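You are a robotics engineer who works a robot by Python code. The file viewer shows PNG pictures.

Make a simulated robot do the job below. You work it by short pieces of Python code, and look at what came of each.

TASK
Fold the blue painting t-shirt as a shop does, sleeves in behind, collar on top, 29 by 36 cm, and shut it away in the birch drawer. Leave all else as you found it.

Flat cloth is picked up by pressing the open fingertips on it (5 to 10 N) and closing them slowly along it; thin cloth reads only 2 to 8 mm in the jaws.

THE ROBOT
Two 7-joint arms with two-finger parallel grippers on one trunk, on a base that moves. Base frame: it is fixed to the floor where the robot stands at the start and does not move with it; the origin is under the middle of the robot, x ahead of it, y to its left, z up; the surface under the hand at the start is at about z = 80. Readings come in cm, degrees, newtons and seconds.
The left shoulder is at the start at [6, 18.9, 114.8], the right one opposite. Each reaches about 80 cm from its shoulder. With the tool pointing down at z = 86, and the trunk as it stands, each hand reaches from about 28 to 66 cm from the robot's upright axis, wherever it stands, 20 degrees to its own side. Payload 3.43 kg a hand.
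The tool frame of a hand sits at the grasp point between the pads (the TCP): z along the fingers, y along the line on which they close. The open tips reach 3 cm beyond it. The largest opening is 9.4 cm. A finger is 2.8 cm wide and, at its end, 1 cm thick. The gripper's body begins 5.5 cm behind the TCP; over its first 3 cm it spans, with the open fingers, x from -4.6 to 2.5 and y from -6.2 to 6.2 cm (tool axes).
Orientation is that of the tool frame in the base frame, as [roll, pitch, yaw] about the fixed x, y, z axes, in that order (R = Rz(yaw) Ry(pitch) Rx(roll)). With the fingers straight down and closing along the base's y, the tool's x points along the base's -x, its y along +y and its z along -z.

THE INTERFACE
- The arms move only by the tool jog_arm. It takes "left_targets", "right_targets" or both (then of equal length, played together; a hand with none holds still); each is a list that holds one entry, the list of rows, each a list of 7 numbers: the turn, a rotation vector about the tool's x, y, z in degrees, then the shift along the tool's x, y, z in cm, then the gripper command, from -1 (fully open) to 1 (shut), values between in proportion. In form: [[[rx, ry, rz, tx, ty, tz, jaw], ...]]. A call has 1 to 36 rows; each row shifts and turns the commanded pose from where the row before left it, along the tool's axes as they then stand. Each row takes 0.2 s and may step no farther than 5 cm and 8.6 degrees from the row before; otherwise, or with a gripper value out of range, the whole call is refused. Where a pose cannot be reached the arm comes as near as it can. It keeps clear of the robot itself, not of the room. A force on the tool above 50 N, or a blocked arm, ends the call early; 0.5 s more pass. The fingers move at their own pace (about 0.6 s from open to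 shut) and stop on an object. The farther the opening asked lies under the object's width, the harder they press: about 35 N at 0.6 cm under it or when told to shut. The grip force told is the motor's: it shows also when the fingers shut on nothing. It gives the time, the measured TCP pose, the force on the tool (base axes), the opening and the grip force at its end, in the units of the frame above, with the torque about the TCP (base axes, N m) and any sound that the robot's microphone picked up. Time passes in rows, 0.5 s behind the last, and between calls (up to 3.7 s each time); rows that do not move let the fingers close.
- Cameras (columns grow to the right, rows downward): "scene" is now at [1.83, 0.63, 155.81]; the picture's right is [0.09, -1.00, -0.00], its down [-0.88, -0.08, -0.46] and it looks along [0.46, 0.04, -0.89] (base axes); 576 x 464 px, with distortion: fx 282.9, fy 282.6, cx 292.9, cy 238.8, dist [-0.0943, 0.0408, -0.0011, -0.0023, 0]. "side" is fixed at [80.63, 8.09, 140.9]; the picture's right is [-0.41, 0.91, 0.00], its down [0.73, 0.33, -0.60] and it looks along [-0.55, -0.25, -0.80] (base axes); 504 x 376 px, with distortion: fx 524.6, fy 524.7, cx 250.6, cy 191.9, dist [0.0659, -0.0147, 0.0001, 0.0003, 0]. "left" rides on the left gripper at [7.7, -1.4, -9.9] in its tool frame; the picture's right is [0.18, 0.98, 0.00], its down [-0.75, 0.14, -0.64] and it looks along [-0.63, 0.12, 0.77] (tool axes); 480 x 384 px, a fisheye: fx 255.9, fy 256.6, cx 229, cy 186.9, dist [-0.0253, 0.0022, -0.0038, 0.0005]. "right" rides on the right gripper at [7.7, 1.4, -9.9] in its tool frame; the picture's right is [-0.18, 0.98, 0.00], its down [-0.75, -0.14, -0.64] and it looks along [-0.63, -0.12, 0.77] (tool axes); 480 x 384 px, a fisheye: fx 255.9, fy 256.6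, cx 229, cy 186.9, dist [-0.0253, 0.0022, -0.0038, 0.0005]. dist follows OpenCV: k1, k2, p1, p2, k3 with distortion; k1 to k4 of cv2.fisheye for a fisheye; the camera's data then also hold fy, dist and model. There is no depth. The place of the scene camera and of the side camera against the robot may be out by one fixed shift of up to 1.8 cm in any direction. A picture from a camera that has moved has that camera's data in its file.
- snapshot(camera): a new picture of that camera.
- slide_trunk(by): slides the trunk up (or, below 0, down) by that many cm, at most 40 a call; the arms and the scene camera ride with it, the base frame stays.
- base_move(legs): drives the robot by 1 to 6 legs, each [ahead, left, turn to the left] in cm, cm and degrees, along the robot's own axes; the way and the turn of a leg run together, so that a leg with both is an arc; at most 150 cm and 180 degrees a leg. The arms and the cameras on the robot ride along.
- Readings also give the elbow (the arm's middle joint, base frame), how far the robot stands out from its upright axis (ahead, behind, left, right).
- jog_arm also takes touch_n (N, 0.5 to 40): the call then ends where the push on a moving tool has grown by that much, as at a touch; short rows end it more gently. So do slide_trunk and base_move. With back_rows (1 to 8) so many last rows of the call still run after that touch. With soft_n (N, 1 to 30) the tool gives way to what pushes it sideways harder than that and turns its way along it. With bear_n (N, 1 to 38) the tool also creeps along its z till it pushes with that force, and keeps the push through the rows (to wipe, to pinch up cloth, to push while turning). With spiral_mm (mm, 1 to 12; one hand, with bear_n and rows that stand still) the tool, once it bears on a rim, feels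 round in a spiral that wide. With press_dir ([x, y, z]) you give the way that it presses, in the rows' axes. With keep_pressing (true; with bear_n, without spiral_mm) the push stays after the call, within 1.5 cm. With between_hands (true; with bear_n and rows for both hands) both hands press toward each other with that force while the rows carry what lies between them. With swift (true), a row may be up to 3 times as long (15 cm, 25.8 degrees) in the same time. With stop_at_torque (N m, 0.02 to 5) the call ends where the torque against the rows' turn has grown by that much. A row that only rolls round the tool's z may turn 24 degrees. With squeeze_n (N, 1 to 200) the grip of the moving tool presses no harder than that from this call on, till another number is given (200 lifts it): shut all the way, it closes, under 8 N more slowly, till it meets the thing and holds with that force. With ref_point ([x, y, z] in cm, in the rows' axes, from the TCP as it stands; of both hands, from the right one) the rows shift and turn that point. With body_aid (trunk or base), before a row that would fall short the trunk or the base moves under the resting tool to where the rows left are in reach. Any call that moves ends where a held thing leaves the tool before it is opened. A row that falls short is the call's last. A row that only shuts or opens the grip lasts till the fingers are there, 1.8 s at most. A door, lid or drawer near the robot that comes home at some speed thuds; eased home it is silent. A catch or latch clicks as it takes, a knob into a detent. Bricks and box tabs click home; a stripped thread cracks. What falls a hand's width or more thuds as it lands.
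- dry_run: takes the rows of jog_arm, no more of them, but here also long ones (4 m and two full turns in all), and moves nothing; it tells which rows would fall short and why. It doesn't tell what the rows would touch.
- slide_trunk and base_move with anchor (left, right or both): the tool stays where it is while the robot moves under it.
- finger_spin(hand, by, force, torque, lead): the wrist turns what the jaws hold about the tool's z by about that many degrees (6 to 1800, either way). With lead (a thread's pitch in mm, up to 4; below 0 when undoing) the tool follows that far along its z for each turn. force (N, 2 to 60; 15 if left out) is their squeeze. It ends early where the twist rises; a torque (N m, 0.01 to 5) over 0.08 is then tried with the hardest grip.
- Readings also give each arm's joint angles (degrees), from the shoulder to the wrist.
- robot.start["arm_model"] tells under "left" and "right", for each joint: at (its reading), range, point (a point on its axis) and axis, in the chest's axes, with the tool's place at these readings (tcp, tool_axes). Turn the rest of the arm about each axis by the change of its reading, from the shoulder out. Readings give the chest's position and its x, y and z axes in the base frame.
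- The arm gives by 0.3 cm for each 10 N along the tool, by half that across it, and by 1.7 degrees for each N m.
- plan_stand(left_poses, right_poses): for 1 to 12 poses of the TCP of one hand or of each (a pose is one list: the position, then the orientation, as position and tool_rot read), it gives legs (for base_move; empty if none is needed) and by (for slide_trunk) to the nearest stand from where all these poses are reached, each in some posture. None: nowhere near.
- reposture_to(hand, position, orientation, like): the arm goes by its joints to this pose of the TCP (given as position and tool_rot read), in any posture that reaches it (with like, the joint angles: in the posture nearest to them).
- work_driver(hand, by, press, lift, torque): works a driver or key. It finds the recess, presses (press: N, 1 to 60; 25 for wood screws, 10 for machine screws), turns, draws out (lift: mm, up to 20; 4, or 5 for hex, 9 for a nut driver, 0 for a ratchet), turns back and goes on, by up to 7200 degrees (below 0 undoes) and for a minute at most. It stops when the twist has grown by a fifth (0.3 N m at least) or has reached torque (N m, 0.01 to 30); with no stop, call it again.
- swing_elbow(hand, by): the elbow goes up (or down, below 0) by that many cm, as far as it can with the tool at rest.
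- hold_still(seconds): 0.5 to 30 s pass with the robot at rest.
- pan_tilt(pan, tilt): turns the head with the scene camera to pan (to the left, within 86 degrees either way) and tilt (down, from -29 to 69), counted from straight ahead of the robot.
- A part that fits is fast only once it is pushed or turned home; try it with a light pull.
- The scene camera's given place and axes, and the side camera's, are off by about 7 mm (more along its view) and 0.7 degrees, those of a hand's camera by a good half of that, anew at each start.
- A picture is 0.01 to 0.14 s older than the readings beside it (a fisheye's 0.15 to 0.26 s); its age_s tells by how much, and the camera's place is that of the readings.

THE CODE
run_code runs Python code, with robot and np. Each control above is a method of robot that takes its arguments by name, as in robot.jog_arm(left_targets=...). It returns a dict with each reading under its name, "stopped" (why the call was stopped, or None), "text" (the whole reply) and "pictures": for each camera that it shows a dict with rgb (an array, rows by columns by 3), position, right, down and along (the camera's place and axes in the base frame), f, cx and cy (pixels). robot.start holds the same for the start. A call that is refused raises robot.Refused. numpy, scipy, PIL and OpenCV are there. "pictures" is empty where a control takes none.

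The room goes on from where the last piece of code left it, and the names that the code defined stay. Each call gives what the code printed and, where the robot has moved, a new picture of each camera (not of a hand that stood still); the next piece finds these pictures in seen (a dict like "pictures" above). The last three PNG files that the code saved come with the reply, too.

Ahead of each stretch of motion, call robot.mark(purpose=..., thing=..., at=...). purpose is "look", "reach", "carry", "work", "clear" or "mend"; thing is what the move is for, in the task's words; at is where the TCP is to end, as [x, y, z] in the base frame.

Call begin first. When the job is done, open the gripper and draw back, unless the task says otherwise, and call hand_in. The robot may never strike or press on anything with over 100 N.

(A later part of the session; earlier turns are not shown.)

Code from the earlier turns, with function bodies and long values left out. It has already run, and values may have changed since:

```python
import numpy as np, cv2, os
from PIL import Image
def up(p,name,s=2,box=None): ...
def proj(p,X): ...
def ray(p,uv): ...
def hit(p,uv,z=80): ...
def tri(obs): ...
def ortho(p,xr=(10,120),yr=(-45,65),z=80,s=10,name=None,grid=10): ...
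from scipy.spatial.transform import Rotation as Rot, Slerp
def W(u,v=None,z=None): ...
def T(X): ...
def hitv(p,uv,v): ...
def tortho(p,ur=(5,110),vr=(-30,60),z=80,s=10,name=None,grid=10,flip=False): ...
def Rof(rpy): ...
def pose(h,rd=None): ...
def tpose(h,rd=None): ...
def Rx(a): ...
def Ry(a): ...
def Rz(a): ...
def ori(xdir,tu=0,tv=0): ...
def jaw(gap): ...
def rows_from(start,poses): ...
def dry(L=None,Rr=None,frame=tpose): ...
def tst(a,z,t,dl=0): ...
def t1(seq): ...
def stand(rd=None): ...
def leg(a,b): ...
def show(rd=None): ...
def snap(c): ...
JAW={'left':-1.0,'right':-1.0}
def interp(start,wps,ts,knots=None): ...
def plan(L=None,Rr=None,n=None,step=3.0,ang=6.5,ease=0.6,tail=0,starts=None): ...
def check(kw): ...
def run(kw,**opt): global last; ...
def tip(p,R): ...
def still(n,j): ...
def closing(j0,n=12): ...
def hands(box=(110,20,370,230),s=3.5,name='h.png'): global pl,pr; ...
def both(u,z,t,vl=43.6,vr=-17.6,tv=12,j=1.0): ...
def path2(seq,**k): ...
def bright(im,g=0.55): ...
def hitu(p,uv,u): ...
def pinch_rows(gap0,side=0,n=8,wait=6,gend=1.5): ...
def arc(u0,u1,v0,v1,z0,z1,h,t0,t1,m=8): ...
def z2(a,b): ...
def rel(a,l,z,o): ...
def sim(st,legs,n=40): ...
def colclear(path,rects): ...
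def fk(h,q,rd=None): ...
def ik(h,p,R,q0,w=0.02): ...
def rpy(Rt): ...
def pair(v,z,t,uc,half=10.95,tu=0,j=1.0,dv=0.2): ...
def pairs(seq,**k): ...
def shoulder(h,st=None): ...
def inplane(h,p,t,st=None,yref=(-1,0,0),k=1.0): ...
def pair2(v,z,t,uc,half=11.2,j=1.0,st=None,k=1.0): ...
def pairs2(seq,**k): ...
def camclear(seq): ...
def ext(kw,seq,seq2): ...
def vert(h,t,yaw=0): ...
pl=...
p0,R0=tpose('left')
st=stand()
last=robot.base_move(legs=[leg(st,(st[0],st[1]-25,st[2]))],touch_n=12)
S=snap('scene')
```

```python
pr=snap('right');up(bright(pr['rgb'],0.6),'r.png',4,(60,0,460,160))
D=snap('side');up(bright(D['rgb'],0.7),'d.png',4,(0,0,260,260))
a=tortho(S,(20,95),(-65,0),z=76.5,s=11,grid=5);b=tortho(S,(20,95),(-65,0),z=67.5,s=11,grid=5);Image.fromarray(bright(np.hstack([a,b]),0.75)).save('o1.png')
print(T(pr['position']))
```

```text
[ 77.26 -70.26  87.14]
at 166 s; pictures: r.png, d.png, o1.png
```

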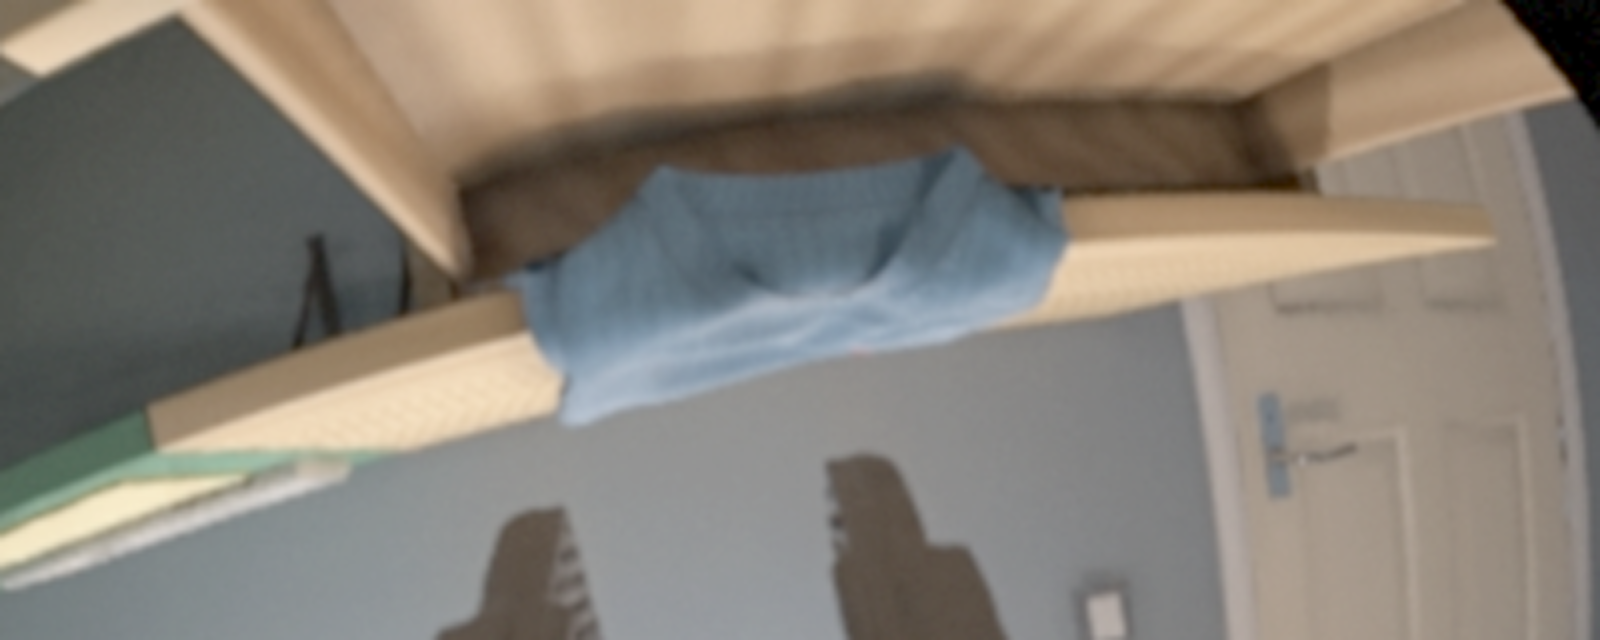

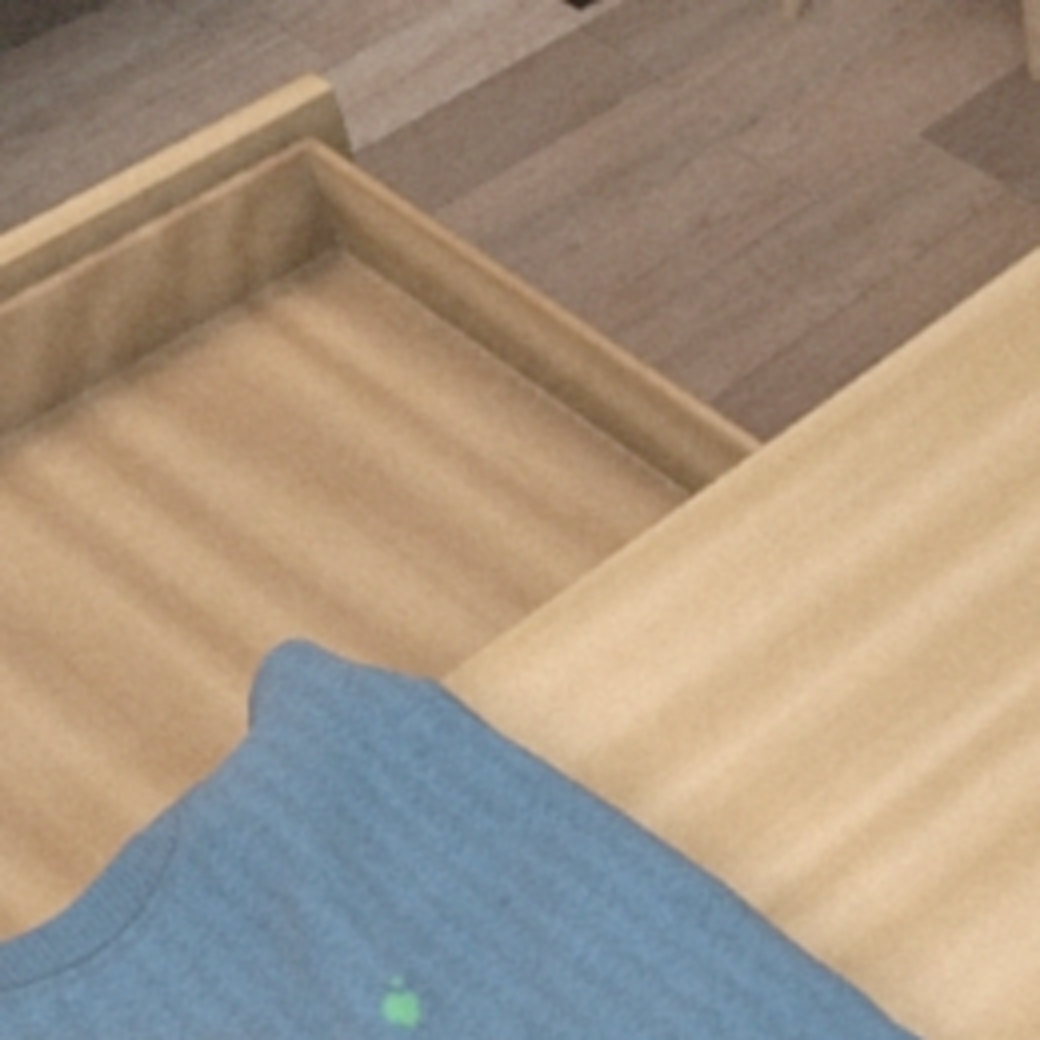

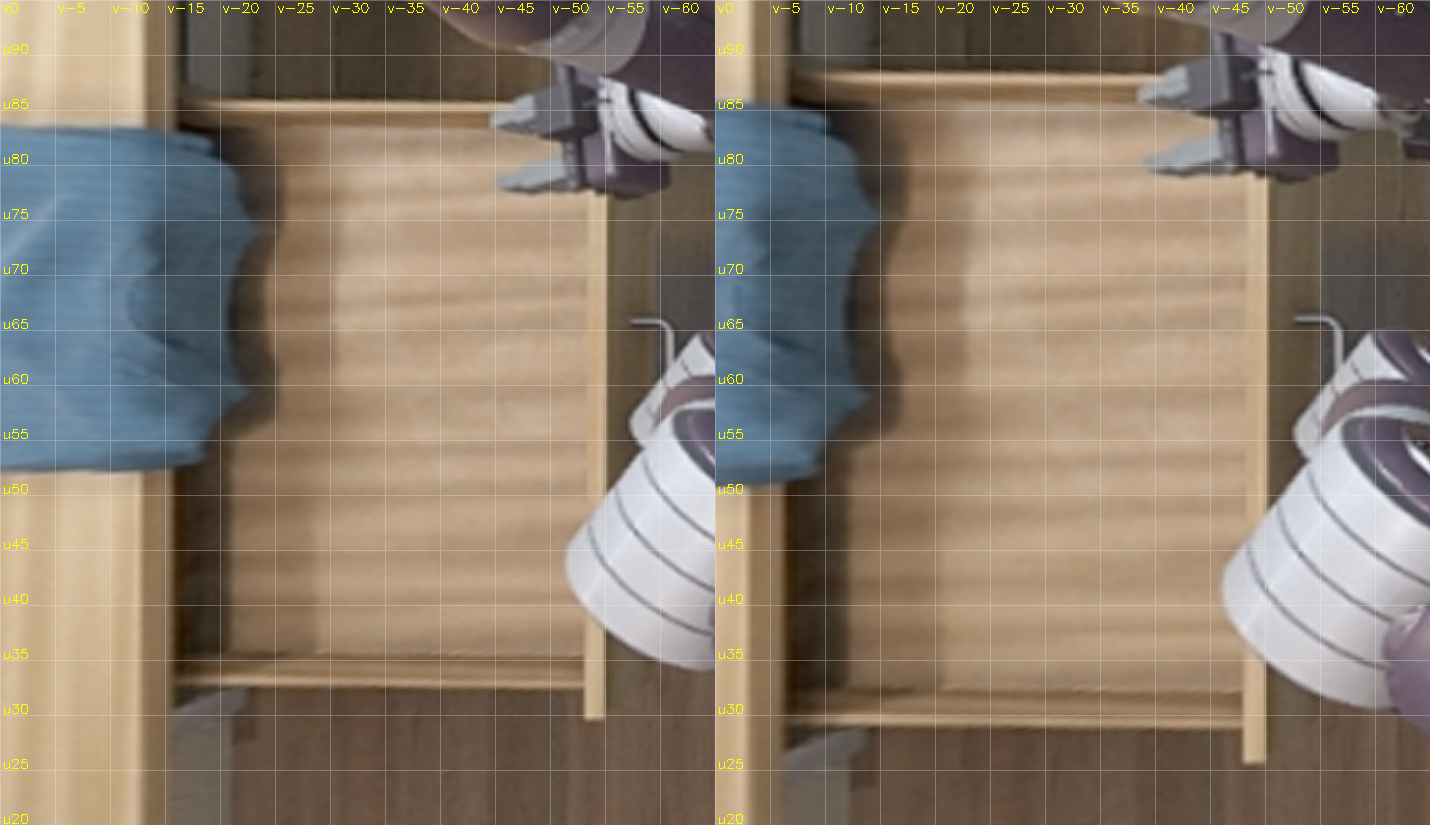

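```python
def rp(x,y): return (60+x/4-.4,y/4-.4)
def dp(x,y): return (x/4-.4,y/4-.4)
for z in (67,68,69): print('back floor corners',z,T(hit(pr,[rp(462,188),rp(1250,100),rp(800,118)],z)).ravel())
for z in (67,68,69): print('side: floor corner, floor-side',z,T(hit(D,[dp(343,247),dp(692,492),dp(0,440)],z)).ravel())
for z in (73.5,74.5,75.5): print('side: rim inner corner, rim',z,T(hit(D,[dp(306,150),dp(752,450),dp(0,312)],z)).ravel())
print('side: front top',T(hit(D,[dp(312,73),dp(331,87)],76.5)).ravel(),' table corner',T(hit(D,[(276,51)],80)))
print('table edge by right cam',T(hit(pr,[rp(160,445),rp(1490,240),rp(1200,233)],80)).ravel())
print('table edge under',hitv(pr,[rp(1200,195),rp(1200,233),rp(300,350),rp(310,395)],-17.9))
print('right wall floor line',T(hit(pr,[rp(320,10),rp(462,188)],68)).ravel())
# scene/side: left floor line
for z in (66.5,67.5,68.5): print(z,T(hit(S,[(170+205/5-.4,100+660/5-.4),(170+905/5-.4,100+660/5-.4),(170+258/5-.4,100+440/5-.4)],z)).ravel())
print('scene table edge',T(hit(S,[(170+300/5-.4,100+386/5-.4),(170+1147/5-.4,100+392/5-.4)],80)).ravel())
```

```text
back floor corners 67 [83.68 -3.4  67.   24.93 -4.67 67.   61.1  -4.11 67.  ]
back floor corners 68 [83.36 -6.71 68.   27.53 -7.93 68.   61.91 -7.39 68.  ]
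back floor corners 69 [ 83.05 -10.03  69.    30.12 -11.18  69.    62.71 -10.67  69.  ]
side: floor corner, floor-side 67 [ 30.81 -54.87  67.    30.49 -27.58  67.    51.21 -55.06  67.  ]
side: floor corner, floor-side 68 [ 31.39 -53.68  68.    31.08 -26.76  68.    51.52 -53.86  68.  ]
side: floor corner, floor-side 69 [ 31.98 -52.49  69.    31.67 -25.94  69.    51.83 -52.67  69.  ]
side: rim inner corner, rim 73.5 [ 31.23 -54.65  73.5   30.67 -22.21  73.5   48.51 -54.87  73.5 ]
side: rim inner corner, rim 74.5 [ 31.86 -53.34  74.5   31.32 -21.39  74.5   48.88 -53.57  74.5 ]
side: rim inner corner, rim 75.5 [ 32.5  -52.04  75.5   31.96 -20.57  75.5   49.26 -52.26  75.5 ]
side: front top [ 29.16 -55.6   76.5   29.21 -53.97  76.5 ]  table corner [[ 13.15 -16.49  80.  ]]
table edge by right cam [101.09 -18.9   80.    16.38 -19.54  80.    43.37 -19.88  80.  ]
table edge under [[ 41.38 -17.9   77.38]
 [ 42.04 -17.9   79.72]
 [ 92.43 -17.9   77.45]
 [ 92.43 -17.9   79.97]]
right wall floor line [ 84.23 -35.89  68.    83.36  -6.71  68.  ]
66.5 [ 31.66 -32.73  66.5   85.87 -32.58  66.5   32.18  -8.83  66.5 ]
67.5 [ 32.03 -33.46  67.5   85.62 -33.32  67.5   32.54  -9.84  67.5 ]
68.5 [ 32.39 -34.2   68.5   85.37 -34.06  68.5   32.9  -10.85  68.5 ]
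scene table edge [ 39.39 -16.68  80.   104.35 -16.84  80.  ]
at 166 s; pictures: none, as the robot has not moved
```

```python
robot.mark(purpose="clear",thing="birch drawer",at=list(map(float,W(54,-50,88))))
g3=jaw(3.2);gW=jaw(8.2)
def slerp(a,b,s): return Slerp([0,1],Rot.from_matrix([a,b]))(s).as_matrix()
pR,RR=tpose('right')
for back,ta in [(-64.4,87),(-64.0,84),(-63.6,80)]:
    Lw=[((54.4,-61.3,71.9),vert('left',87),g3),((54.4,back,72.0),vert('left',ta),g3),((54.2,-63.0,79),vert('left',66),g3),((54,-57,86),vert('left',66),jaw(5)),((53.7,-49,87),vert('left',75),gW)]
    Rw=[(pR,RR,JAW['right']),(pR+np.array([0,0.3,0.2]),RR,JAW['right']),(pR+np.array([0.2,2,0.5]),slerp(RR,vert('right',75),0.25),jaw(4.5)),((78,-52,89.5),slerp(RR,vert('right',75),0.65),jaw(6.5)),((78.3,-49,87),vert('right',75),gW)]
    kw=plan(Lw,Rw,step=1.8,ang=6)
    if check(kw): break
else: kw=None
if kw:
    run(kw)
```

```text
left_targets 22 max ang 5.6 step 2.3
right_targets 22 max ang 6.8 step 0.9
every row is in reach
t 172.1 stopped: None stand [  63.83 -100.15   90.1 ] chest z 112.29 out [56.0, 25.0, 27.0, 26.0]
left p [ 53.68 -48.95  86.95] z [ 0.    0.97 -0.26] x [-1.  0.  0.] F [-0.25  0.13  0.3 ] gap 8.17 grip 0.1 q [-19.4, 49.0, 39.9, 100.7, 18.6, -84.2, -86.9]
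right p [ 78.24 -48.97  87.04] z [-0.    0.97 -0.26] x [ 1.  0. -0.] F [-0.76 -1.2   1.5 ] gap 8.29 grip 0.0 q [-9.6, 29.8, 71.8, 79.9, 9.7, -76.6, -89.7]
  >> left joints allow a turn about the tool's z of: [80.0, -260.0]
  >> right joints allow a turn about the tool's z of: [260.0, -80.0]
at 172 s; pictures: scene, right, left, side
```

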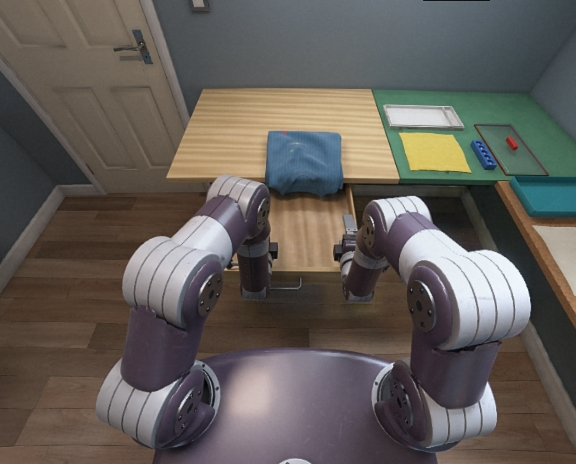

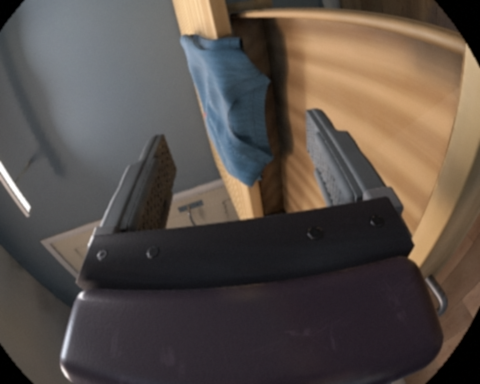

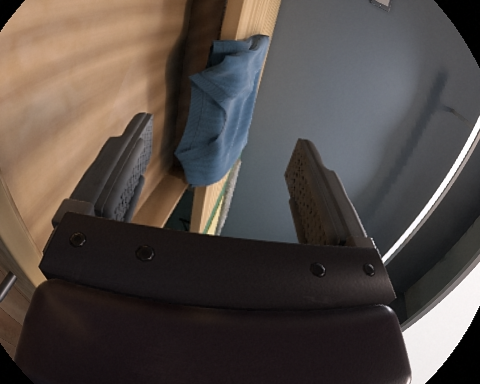

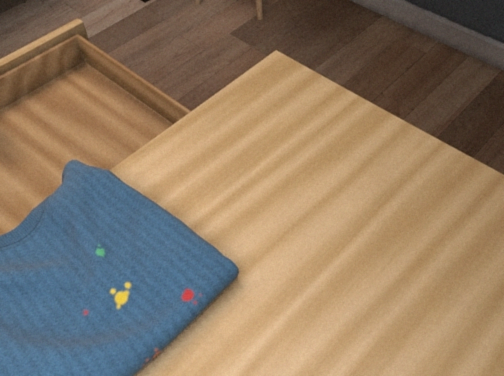

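```python
robot.mark(purpose="reach",thing="blue painting t-shirt, folded",at=list(map(float,W(53.7,-21.6,79.5))))
pl0=snap('left');pr0=snap('right')
last=robot.base_move(legs=[leg(stand(),(63.8,-90,90))]);show()
oGL=vert('left',82);oGR=vert('right',82)
kw=plan([((53.7,-33,82),oGL,gW),((53.7,-29,79.3),oGL,gW)],[((78.2,-33,82),oGR,gW),((78.2,-29,79.3),oGR,gW)],step=1.8)
if check(kw):
    run(kw);pl=snap('left');pr=snap('right')
    ims=[cv2.resize(bright(p['rgb'][0:240,90:370],0.7),None,fx=3.4,fy=3.4,interpolation=cv2.INTER_CUBIC) for p in(pl,pr)]
    Image.fromarray(np.hstack(ims)).save('h.png')
    ims=[cv2.resize(bright(p['rgb'][0:240,90:370],0.7),None,fx=3.4,fy=3.4,interpolation=cv2.INTER_CUBIC) for p in(pl0,pr0)]
    Image.fromarray(np.hstack(ims)).save('h0.png')
```

```text
t 173.7 stopped: None stand [ 63.51 -89.88  90.4 ] chest z 112.3 out [56.0, 25.0, 27.0, 26.0]
left p [ 53.7  -38.58  86.87] z [ 0.    0.97 -0.26] x [-1.  0.  0.] F [-0.03  0.41  0.3 ] gap 8.17 grip 0.1 q [-19.4, 49.0, 39.9, 100.7, 18.6, -84.1, -86.9]
right p [ 78.3  -38.67  86.93] z [ 0.    0.97 -0.26] x [ 1. -0. -0.] F [-0.82 -1.33  1.8 ] gap 8.29 grip 0.0 q [-9.5, 29.9, 71.7, 79.8, 9.6, -76.5, -89.7]
left_targets 8 max ang 1.9 step 2.0
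right_targets 8 max ang 1.9 step 2.0
every row is in reach
t 175.8 stopped: None stand [ 63.51 -89.88  90.4 ] chest z 112.31 out [65.0, 25.0, 27.0, 26.0]
left p [ 53.74 -29.12  79.41] z [ 0.    0.99 -0.14] x [-1.  0.  0.] F [-0.25  0.13  0.4 ] gap 8.17 grip 0.0 q [-14.7, 74.9, 30.0, 70.3, 14.7, -77.5, -91.4]
right p [ 78.24 -29.04  79.4 ] z [ 0.    0.99 -0.14] x [ 1. -0. -0.] F [-0.95 -1.26  1.7 ] gap 8.29 grip 0.1 q [-7.1, 63.6, 57.0, 48.6, 7.7, -71.2, -91.4]
  >> left joints allow a turn about the tool's z of: [80.0, -260.0]
  >> right joints allow a turn about the tool's z of: [260.0, -80.0]
at 176 s; pictures: scene, right, left, side, h.png, h0.png
```

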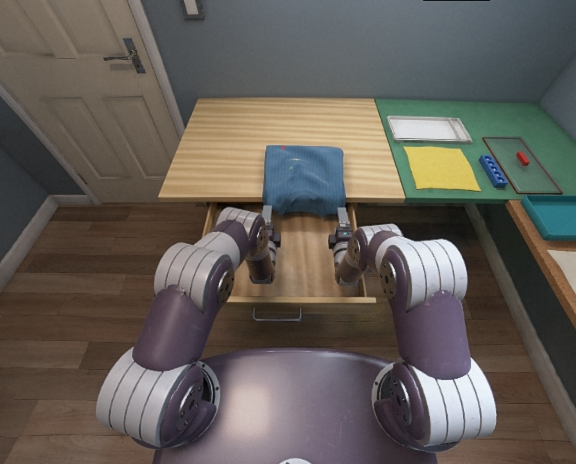

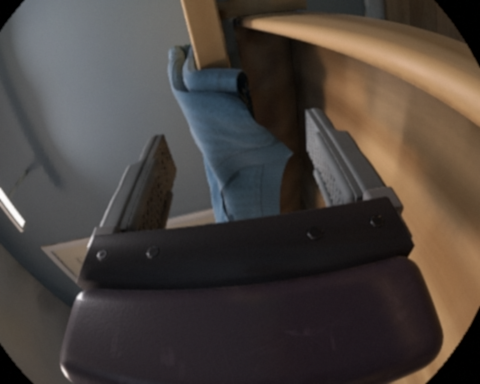

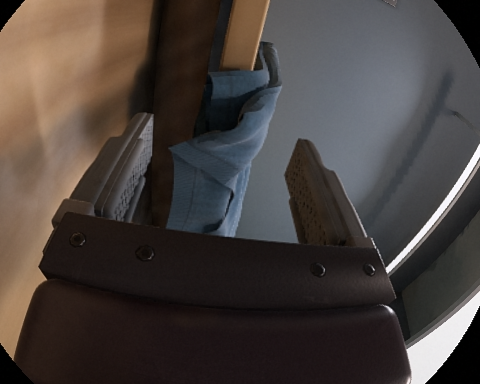

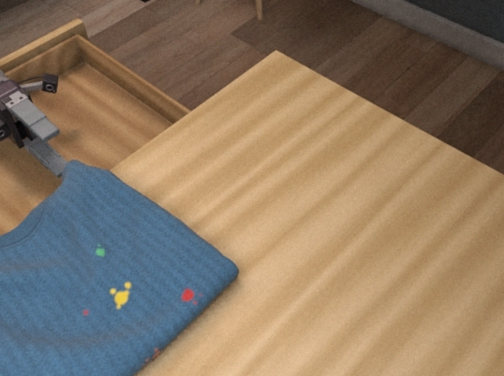

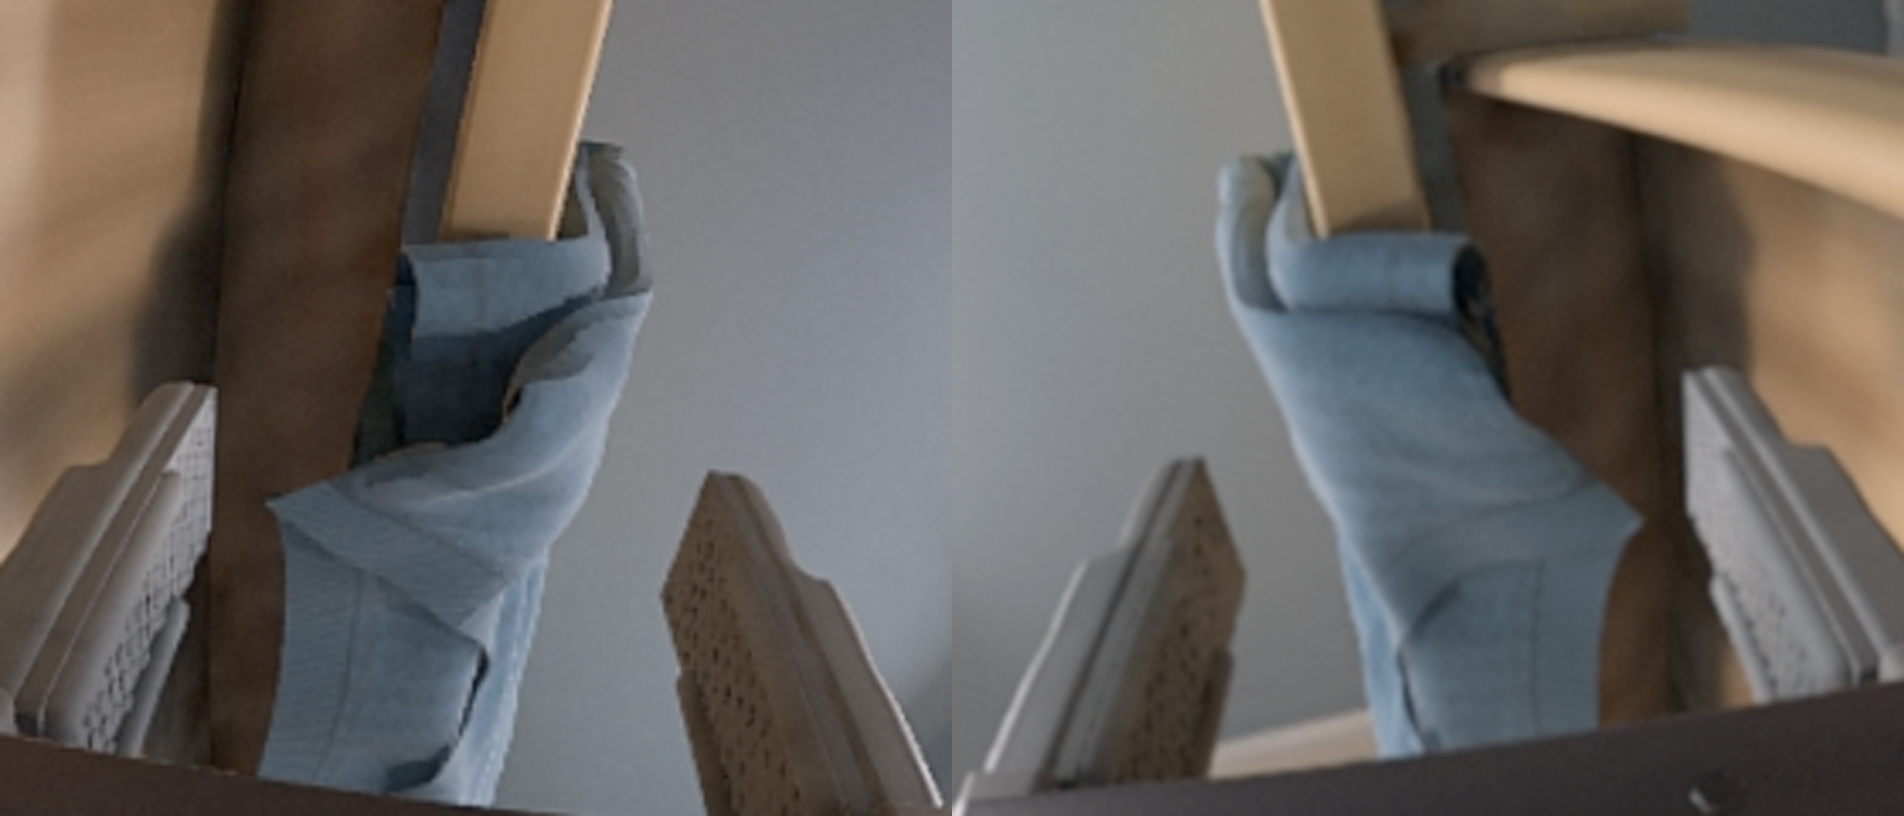

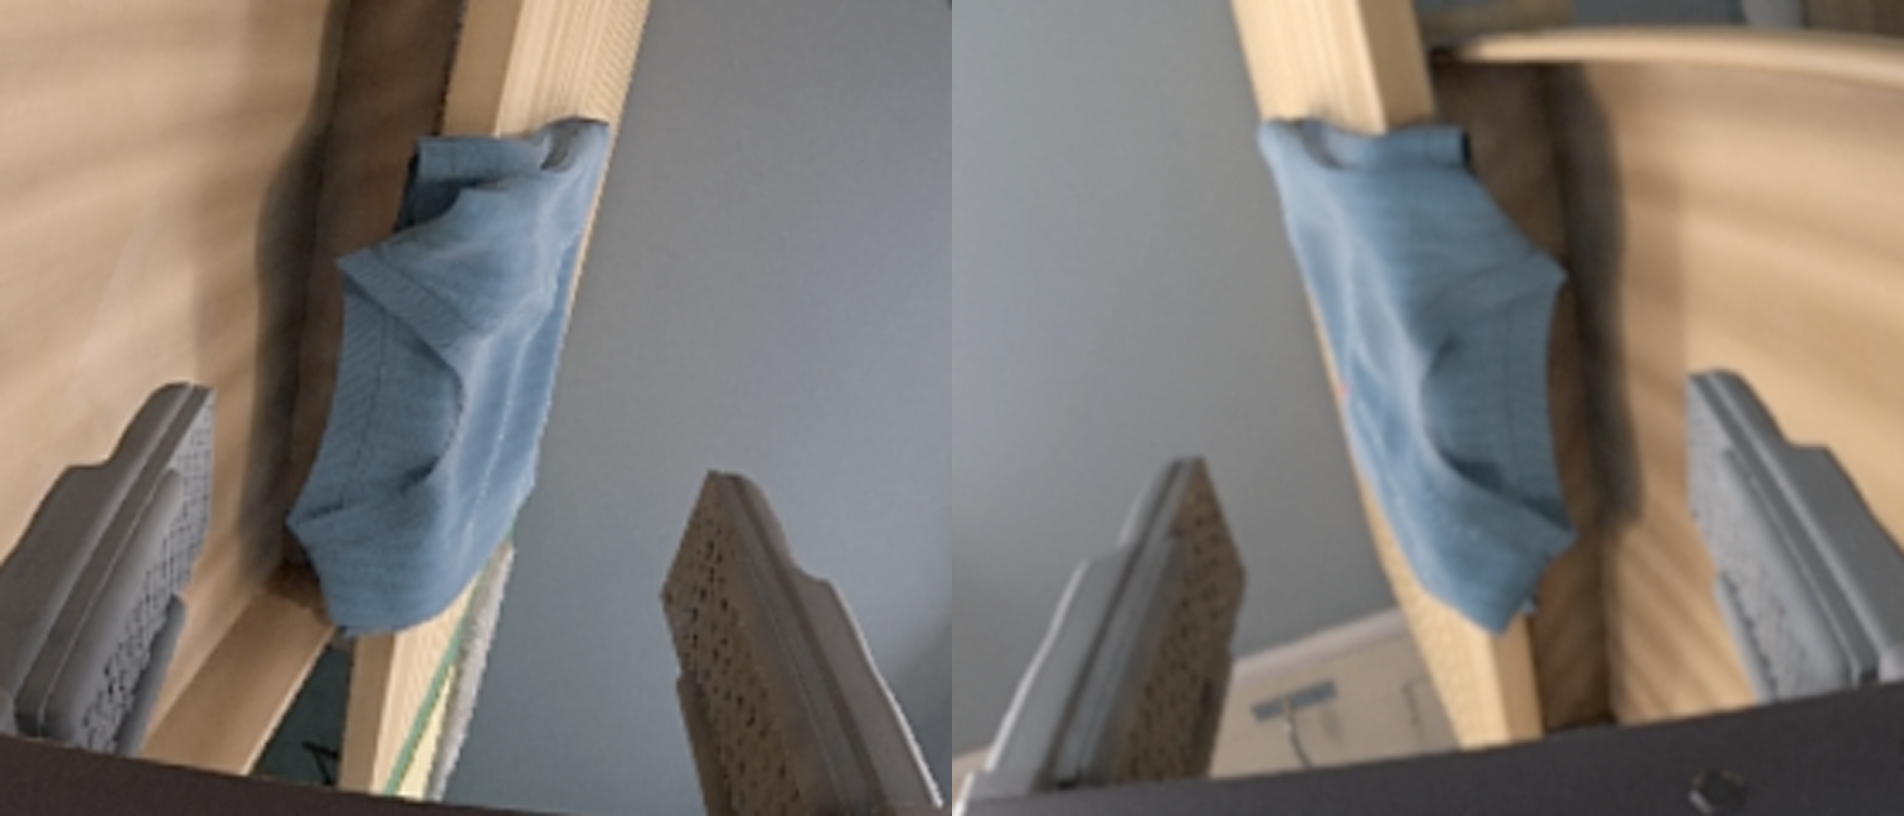

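```python
def lp(x,y): return (90+x/3.4-.35,y/3.4-.35)
def rq(x,y): return (90+(x-952)/3.4-.35,y/3.4-.35)
for nm,a,b in [('L hem outer corner',(412,255),(419,141)),('L hem inner corner',(401,248),(415,139)),('L neck',(267,503),(337,262)),('L shoulder corner',(520,375),(463,190)),('L table edge top',(553,238),(497,136))]:
    X,e=tri([(pl,lp(*a)),(pl0,lp(*b))]);print(nm,T(X),e)
for nm,a,b in [('R hem outer corner',(1453,268),(1460,145)),('R hem inner corner',(1476,240),(1467,130)),('R neck',(1643,522),(1566,272)),('R table edge top',(1320,235),(1384,133))]:
    X,e=tri([(pr,rq(*a)),(pr0,rq(*b))]);print(nm,T(X),e)
for nm,a,b in [('L neck st',(337,262),(1574,537)),('R neck st',(288,522),(1566,272))]:
    X,e=tri([(pl0,lp(*a)),(pr0,rq(*b))]);print(nm,T(X),e)
# table edge lines: planes through both views
def edge(obs):
    A=[];b=[]
    for p,uv in obs:
        d=T(ray(p,uv))[0][1:];o=T(p['position'])[1:];n=np.array([-d[1],d[0]])/np.linalg.norm(d);A.append(n);b.append(n@o)
    return np.linalg.lstsq(np.array(A),np.array(b),rcond=None)[0]
print('L top edge',edge([(pl,lp(565,190)),(pl0,lp(505,90))]),'L under',edge([(pl,lp(448,190)),(pl0,lp(447,90))]))
print('R top edge',edge([(pr,rq(1308,190)),(pr0,rq(1377,90))]),'R under',edge([(pr,rq(1420,190)),(pr0,rq(1430,90))]))
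print('back wall/floor',edge([(pl,lp(215,300)),(pl0,lp(315,200))]),edge([(pr,rq(1650,300)),(pr0,rq(1558,200))]),'back rim',edge([(pl,lp(412,190)),(pl0,lp(447,60))]))
print('rays by z: floor/back',[T(hit(p,uv,68))[0] for p,uv in[(pl,lp(215,300)),(pl0,lp(315,200)),(pr,rq(1650,300)),(pr0,rq(1558,200))]])
```

```text
L hem outer corner [ 51.3  -20.33  76.15] [array([-0.9,  0.7]), array([ 0.5, -0.3])]
L hem inner corner [ 51.31 -19.84  75.79] [array([-0.9,  0.7]), array([ 0.5, -0.3])]
L neck [ 57.49 -22.06  73.77] [array([-1.1,  0.2]), array([ 0.6, -0. ])]
L shoulder corner [ 52.79 -22.45  79.11] [array([-1. ,  0.8]), array([ 0.5, -0.3])]
L table edge top [ 50.61 -18.43  79.15] [array([-0.2,  0.3]), array([ 0.1, -0.1])]
R hem outer corner [ 80.34 -19.34  76.92] [array([-0., -0.]), array([0., 0.])]
R hem inner corner [ 80.89 -18.95  76.28] [array([-1. , -0.7]), array([0.5, 0.4])]
R neck [ 73.66 -21.61  73.56] [array([-0., -0.]), array([0., 0.])]
R table edge top [ 81.38 -16.95  79.78] [array([-0.2, -0.3]), array([0.1, 0.2])]
L neck st [ 57.91 -20.65  73.8 ] [array([3.8, 0.5]), array([ 3.2, -0.2])]
R neck st [ 73.31 -20.8   72.59] [array([3.1, 0.3]), array([ 3.7, -0.2])]
L top edge [-18.99  79.18] L under [-19.11  76.58]
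R top edge [-17.43  79.78] R under [-16.23  76.99]
back wall/floor [-27.06  74.34] [-6.44 67.5 ] back rim [-14.39  74.91]
rays by z: floor/back [array([ 56.43, -11.58,  68.  ]), array([ 57.03, -12.35,  68.  ]), array([74.4 , -7.83, 68.  ]), array([74.03, -7.73, 68.  ])]
at 176 s; pictures: none, as the robot has not moved
```

```python
FACE={'left':-18.5,'right':-17.5};UG={'left':54.0,'right':78.3}
def low(h,dv,z,t,gap,u=None,j=None):
    R=vert(h,t);n=np.array([0,np.cos(np.radians(t)),np.sin(np.radians(t))])
    p=np.array([UG[h] if u is None else u,FACE[h]+dv,z])-3*R[:,2]+gap/2*n
    return (p,R,jaw(gap) if j is None else j)
def lows(seq,**k): return plan([low('left',*q) for q in seq],[low('right',*q) for q in seq],**k)
kw=lows([(-4.5,74.6,82,8.4),(-0.1,74.8,82,8.4)],step=1.2)
kw2seq=[(-0.7,76.4,83,8.2),(-1.7,78.1,86,7.4),(-2.1,79.5,89,6.4),(-0.8,79.7,90,6.0)]
if check(kw):
    run(kw,touch_n=5);pl=snap('left');pr=snap('right')
    ims=[cv2.resize(bright(p['rgb'][0:240,90:370],0.7),None,fx=3.4,fy=3.4,interpolation=cv2.INTER_CUBIC) for p in(pl,pr)]
    Image.fromarray(np.hstack(ims)).save('h.png')
```

```text
left_targets 9 max ang 0.0 step 1.2
right_targets 9 max ang 0.0 step 1.4
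every row is in reach
t 179.9 stopped: None stand [ 63.51 -89.88  90.4 ] chest z 112.31 out [74.0, 25.0, 27.0, 26.0]
left p [ 53.93 -20.94  79.39] z [-0.    0.99 -0.14] x [-1.  0.  0.] F [-0.09 -0.03  0.4 ] gap 8.46 grip 0.0 q [-12.3, 85.5, 18.8, 54.3, 13.8, -61.2, -95.2]
right p [ 78.26 -20.01  79.37] z [ 0.    0.99 -0.14] x [ 1. -0. -0.] F [-0.79 -1.11  1.3 ] gap 8.29 grip 0.1 q [-5.6, 79.2, 38.8, 34.4, 7.1, -54.6, -93.2]
  >> left joints allow a turn about the tool's z of: [70.0, -270.0]
  >> right joints allow a turn about the tool's z of: [260.0, -80.0]
at 180 s; pictures: scene, right, left, side, h.png
```

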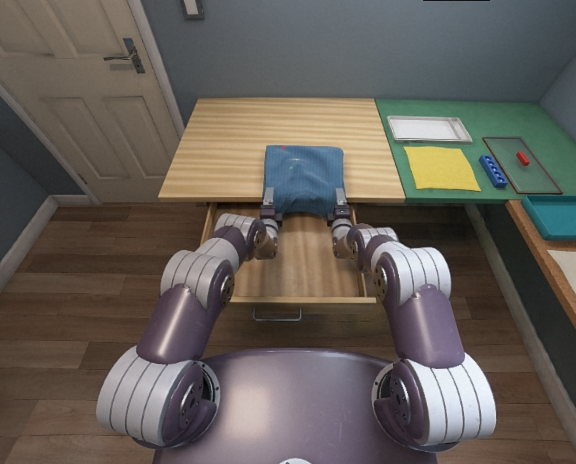

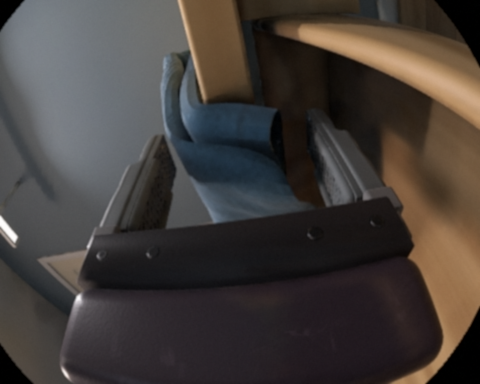

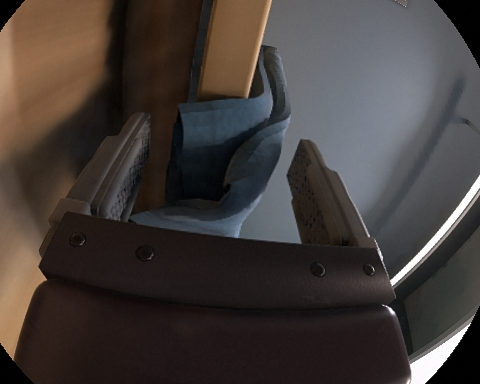

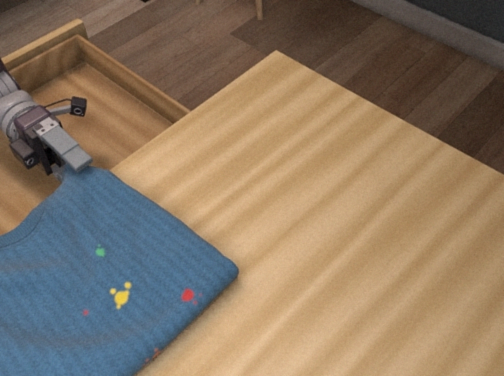

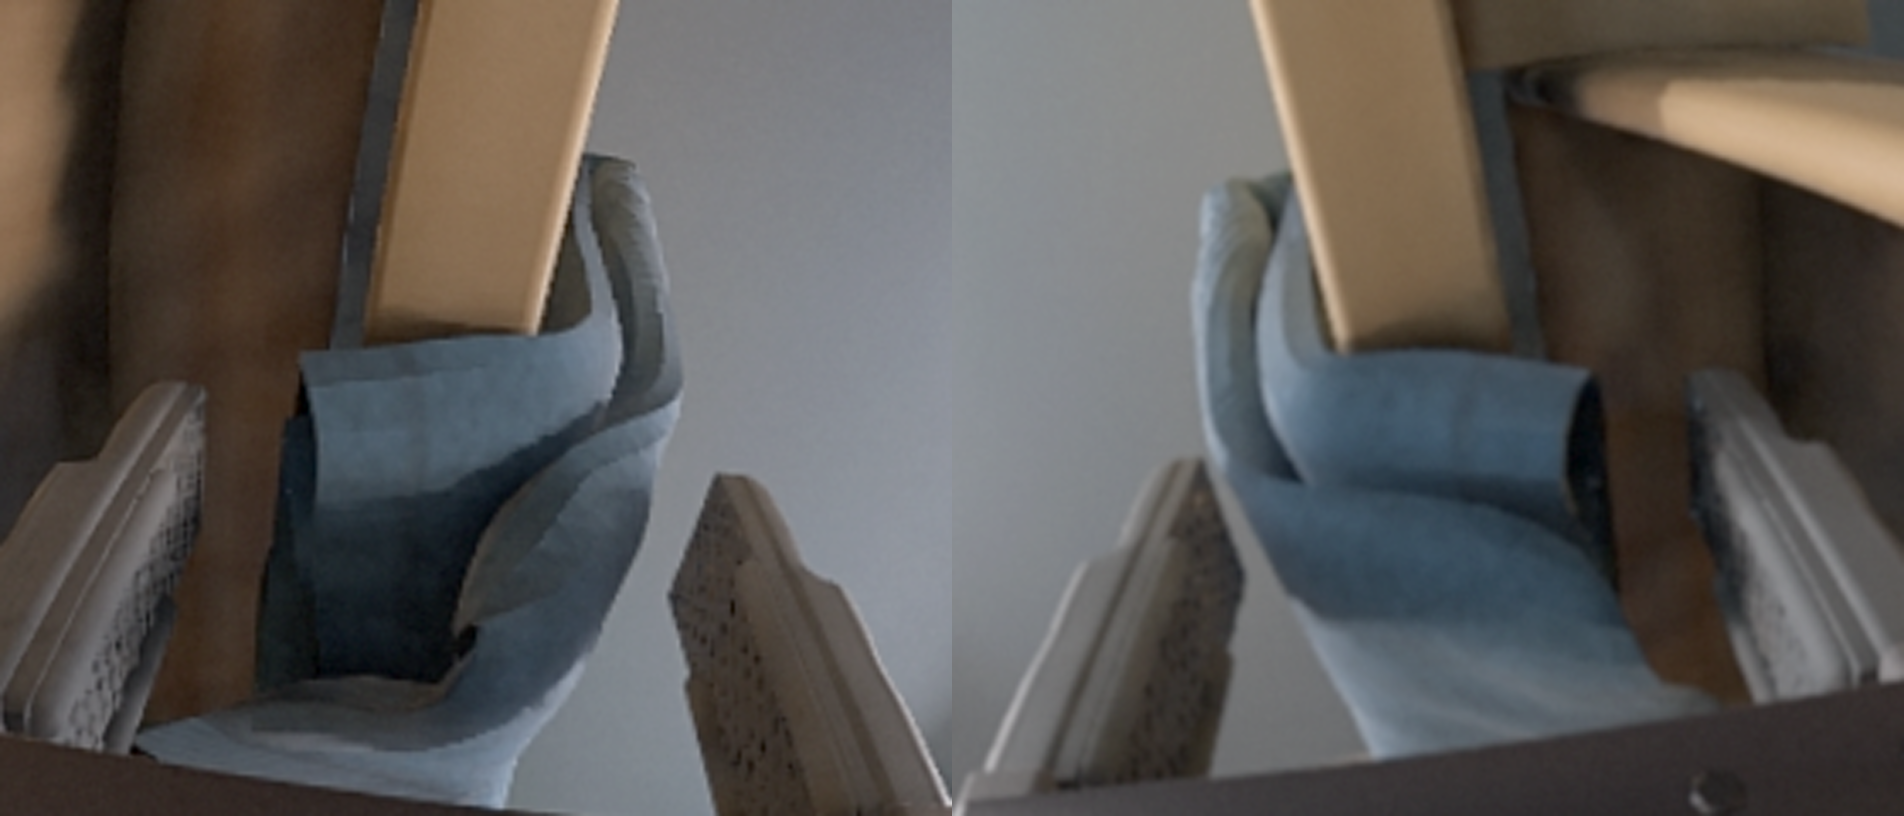

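```python
for nm,a,b in [('L hem inner corner',(301,353),(415,139)),('L table edge top',(533,333),(497,136)),('L table under',(363,345),(443,136))]:
    X,e=tri([(pl,lp(*a)),(pl0,lp(*b))]);print(nm,T(X),e)
for nm,a,b in [('R hem inner corner',(1592,372),(1467,130)),('R table edge top',(1340,350),(1384,133)),('R table under',(1511,353),(1436,127))]:
    X,e=tri([(pr,rq(*a)),(pr0,rq(*b))]);print(nm,T(X),e)
for h,p,f,px in(('left',pl,lp,[(203,385),(722,474)]),('right',pr,rq,[(1688,372),(1200,458)])):
    q,R=tpose(h);gp=last[h+'_finger_gap']
    for s in(-1,1):
        c=q+R@np.array([1.2,s*gp/2,3]);print(h,'tip corner',c,proj(p,W(c))[0])
    print('  seen',[np.round(f(*k),1) for k in px])
for v in(-19,-18.5,-18,-17.5,-17):
    a=hitv(pl,[lp(545,290),lp(371,290)],v);b=hitv(pr,[rq(1328,290),rq(1502,290)],v);print(v,a[:,2],b[:,2])
```

```text
L hem inner corner [ 51.46 -18.99  75.65] [array([-3.5,  0.1]), array([1.2, 0.1])]
L table edge top [ 50.58 -18.46  79.2 ] [array([-1.1,  0.7]), array([ 0.4, -0.2])]
L table under [ 51.07 -19.07  76.8 ] [array([-0.3,  0. ]), array([0.1, 0. ])]
R hem inner corner [ 80.99 -19.25  76.36] [array([-1.4,  0.1]), array([ 0.4, -0. ])]
R table edge top [ 81.35 -16.97  79.73] [array([-1.4, -0.8]), array([0.5, 0.3])]
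R table under [ 81.28 -18.53  77.46] [array([-4.1, -0.6]), array([1.3, 0.1])]
left tip corner [ 52.71 -18.56  74.79] [161.12 118.42]
left tip corner [ 52.74 -17.38  83.17] [303.15 142.42]
  seen [array([149.4, 112.9]), array([302. , 139.1])]
right tip corner [ 79.47 -16.46  83.05] [155.98 142.34]
right tip corner [ 79.45 -17.63  74.84] [295.86 118.58]
  seen [array([306.1, 109.1]), array([162.6, 134.4])]
-19 [79.27 76.81] [79.57 77.33]
-18.5 [79.27 76.7 ] [79.58 77.24]
-18 [79.27 76.6 ] [79.6  77.15]
-17.5 [79.27 76.5 ] [79.61 77.06]
-17 [79.27 76.39] [79.62 76.98]
at 180 s; pictures: none, as the robot has not moved
```

```python
FACE={'left':-18.6,'right':-17.8}
kw=lows([(-0.45,76.6,83,8.3),(-1.3,78.2,85,7.4),(-1.8,79.6,88,6.4),(-0.8,79.9,89,5.8)],step=0.7,ang=2)
if check(kw):
    run(kw,touch_n=6);pl=snap('left');pr=snap('right')
    def hb():
        global pl,pr
        pl=snap('left');pr=snap('right')
        ims=[cv2.resize(bright(p['rgb'][0:240,90:370],0.7),None,fx=3.4,fy=3.4,interpolation=cv2.INTER_CUBIC) for p in(pl,pr)]
        Image.fromarray(np.hstack(ims)).save('h.png')
    hb()
```

```text
left_targets 9 max ang 1.7 step 0.9
right_targets 9 max ang 1.7 step 0.9
every row is in reach
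t 182.8 stopped: None stand [ 63.51 -89.88  90.4 ] chest z 112.31 out [71.0, 25.0, 27.0, 26.0]
left p [ 54.04 -22.36  82.83] z [-0.    1.   -0.02] x [-1. -0. -0.] F [-0.09 -0.03  0.1 ] gap 5.78 grip 0.7 q [-12.9, 80.3, 22.9, 58.8, 13.7, -71.6, -94.0]
right p [ 78.26 -21.56  82.88] z [-0.    1.   -0.01] x [1.   0.   0.01] F [-0.82 -1.33  1.6 ] gap 5.71 grip 0.3 q [-5.7, 72.7, 45.2, 37.8, 6.2, -65.2, -92.8]
  >> left joints allow a turn about the tool's z of: [70.0, -260.0]
  >> right joints allow a turn about the tool's z of: [260.0, -80.0]
at 183 s; pictures: scene, right, left, side, h.png
```

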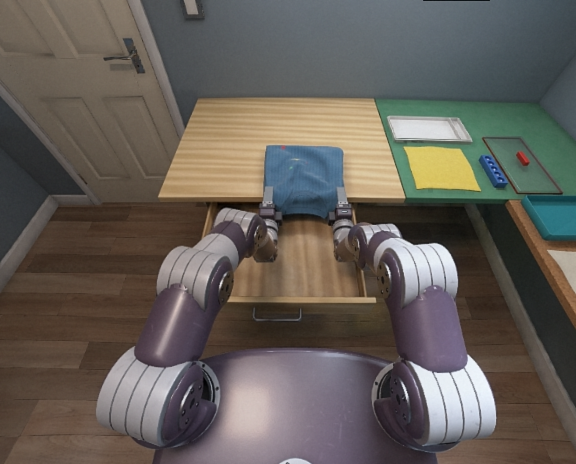

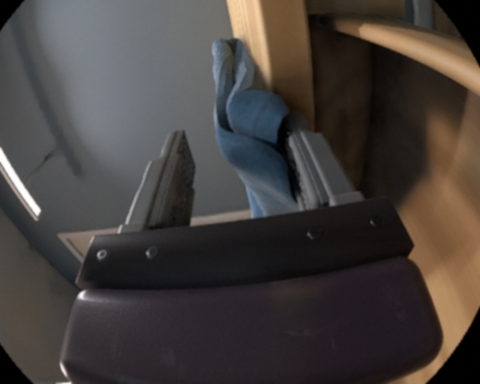

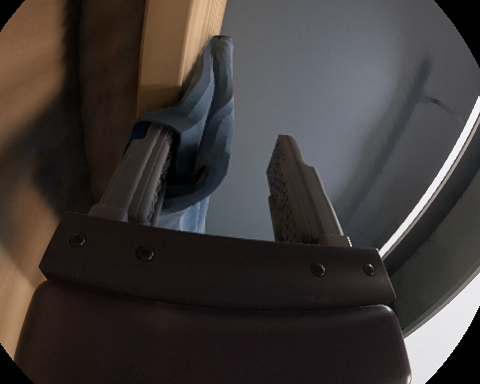

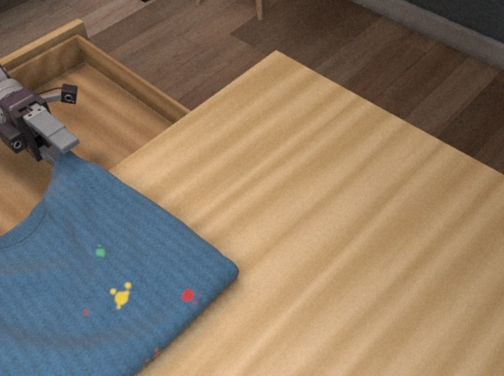

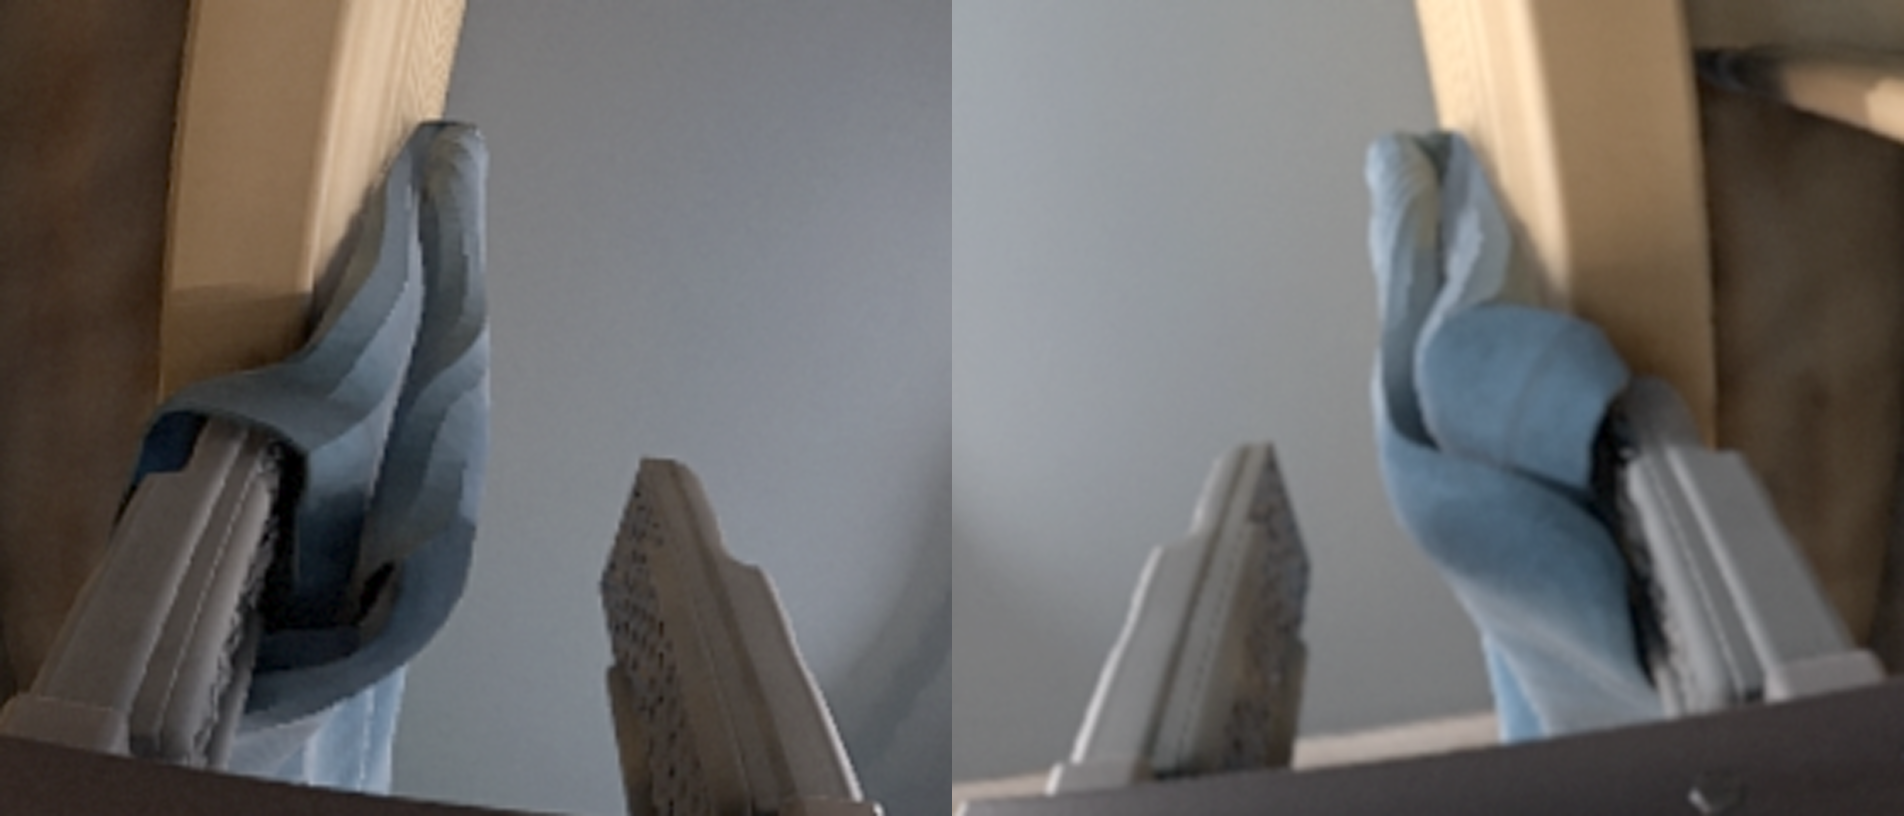

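```python
a=cv2.resize(bright(pl['rgb'][80:220,110:250],0.55),None,fx=6.5,fy=6.5,interpolation=cv2.INTER_CUBIC);b=cv2.resize(bright(pr['rgb'][70:210,205:345],0.55),None,fx=6.5,fy=6.5,interpolation=cv2.INTER_CUBIC)
Image.fromarray(np.hstack([a,b])).save('h.png')
```

```text
at 183 s; pictures: h.png
```

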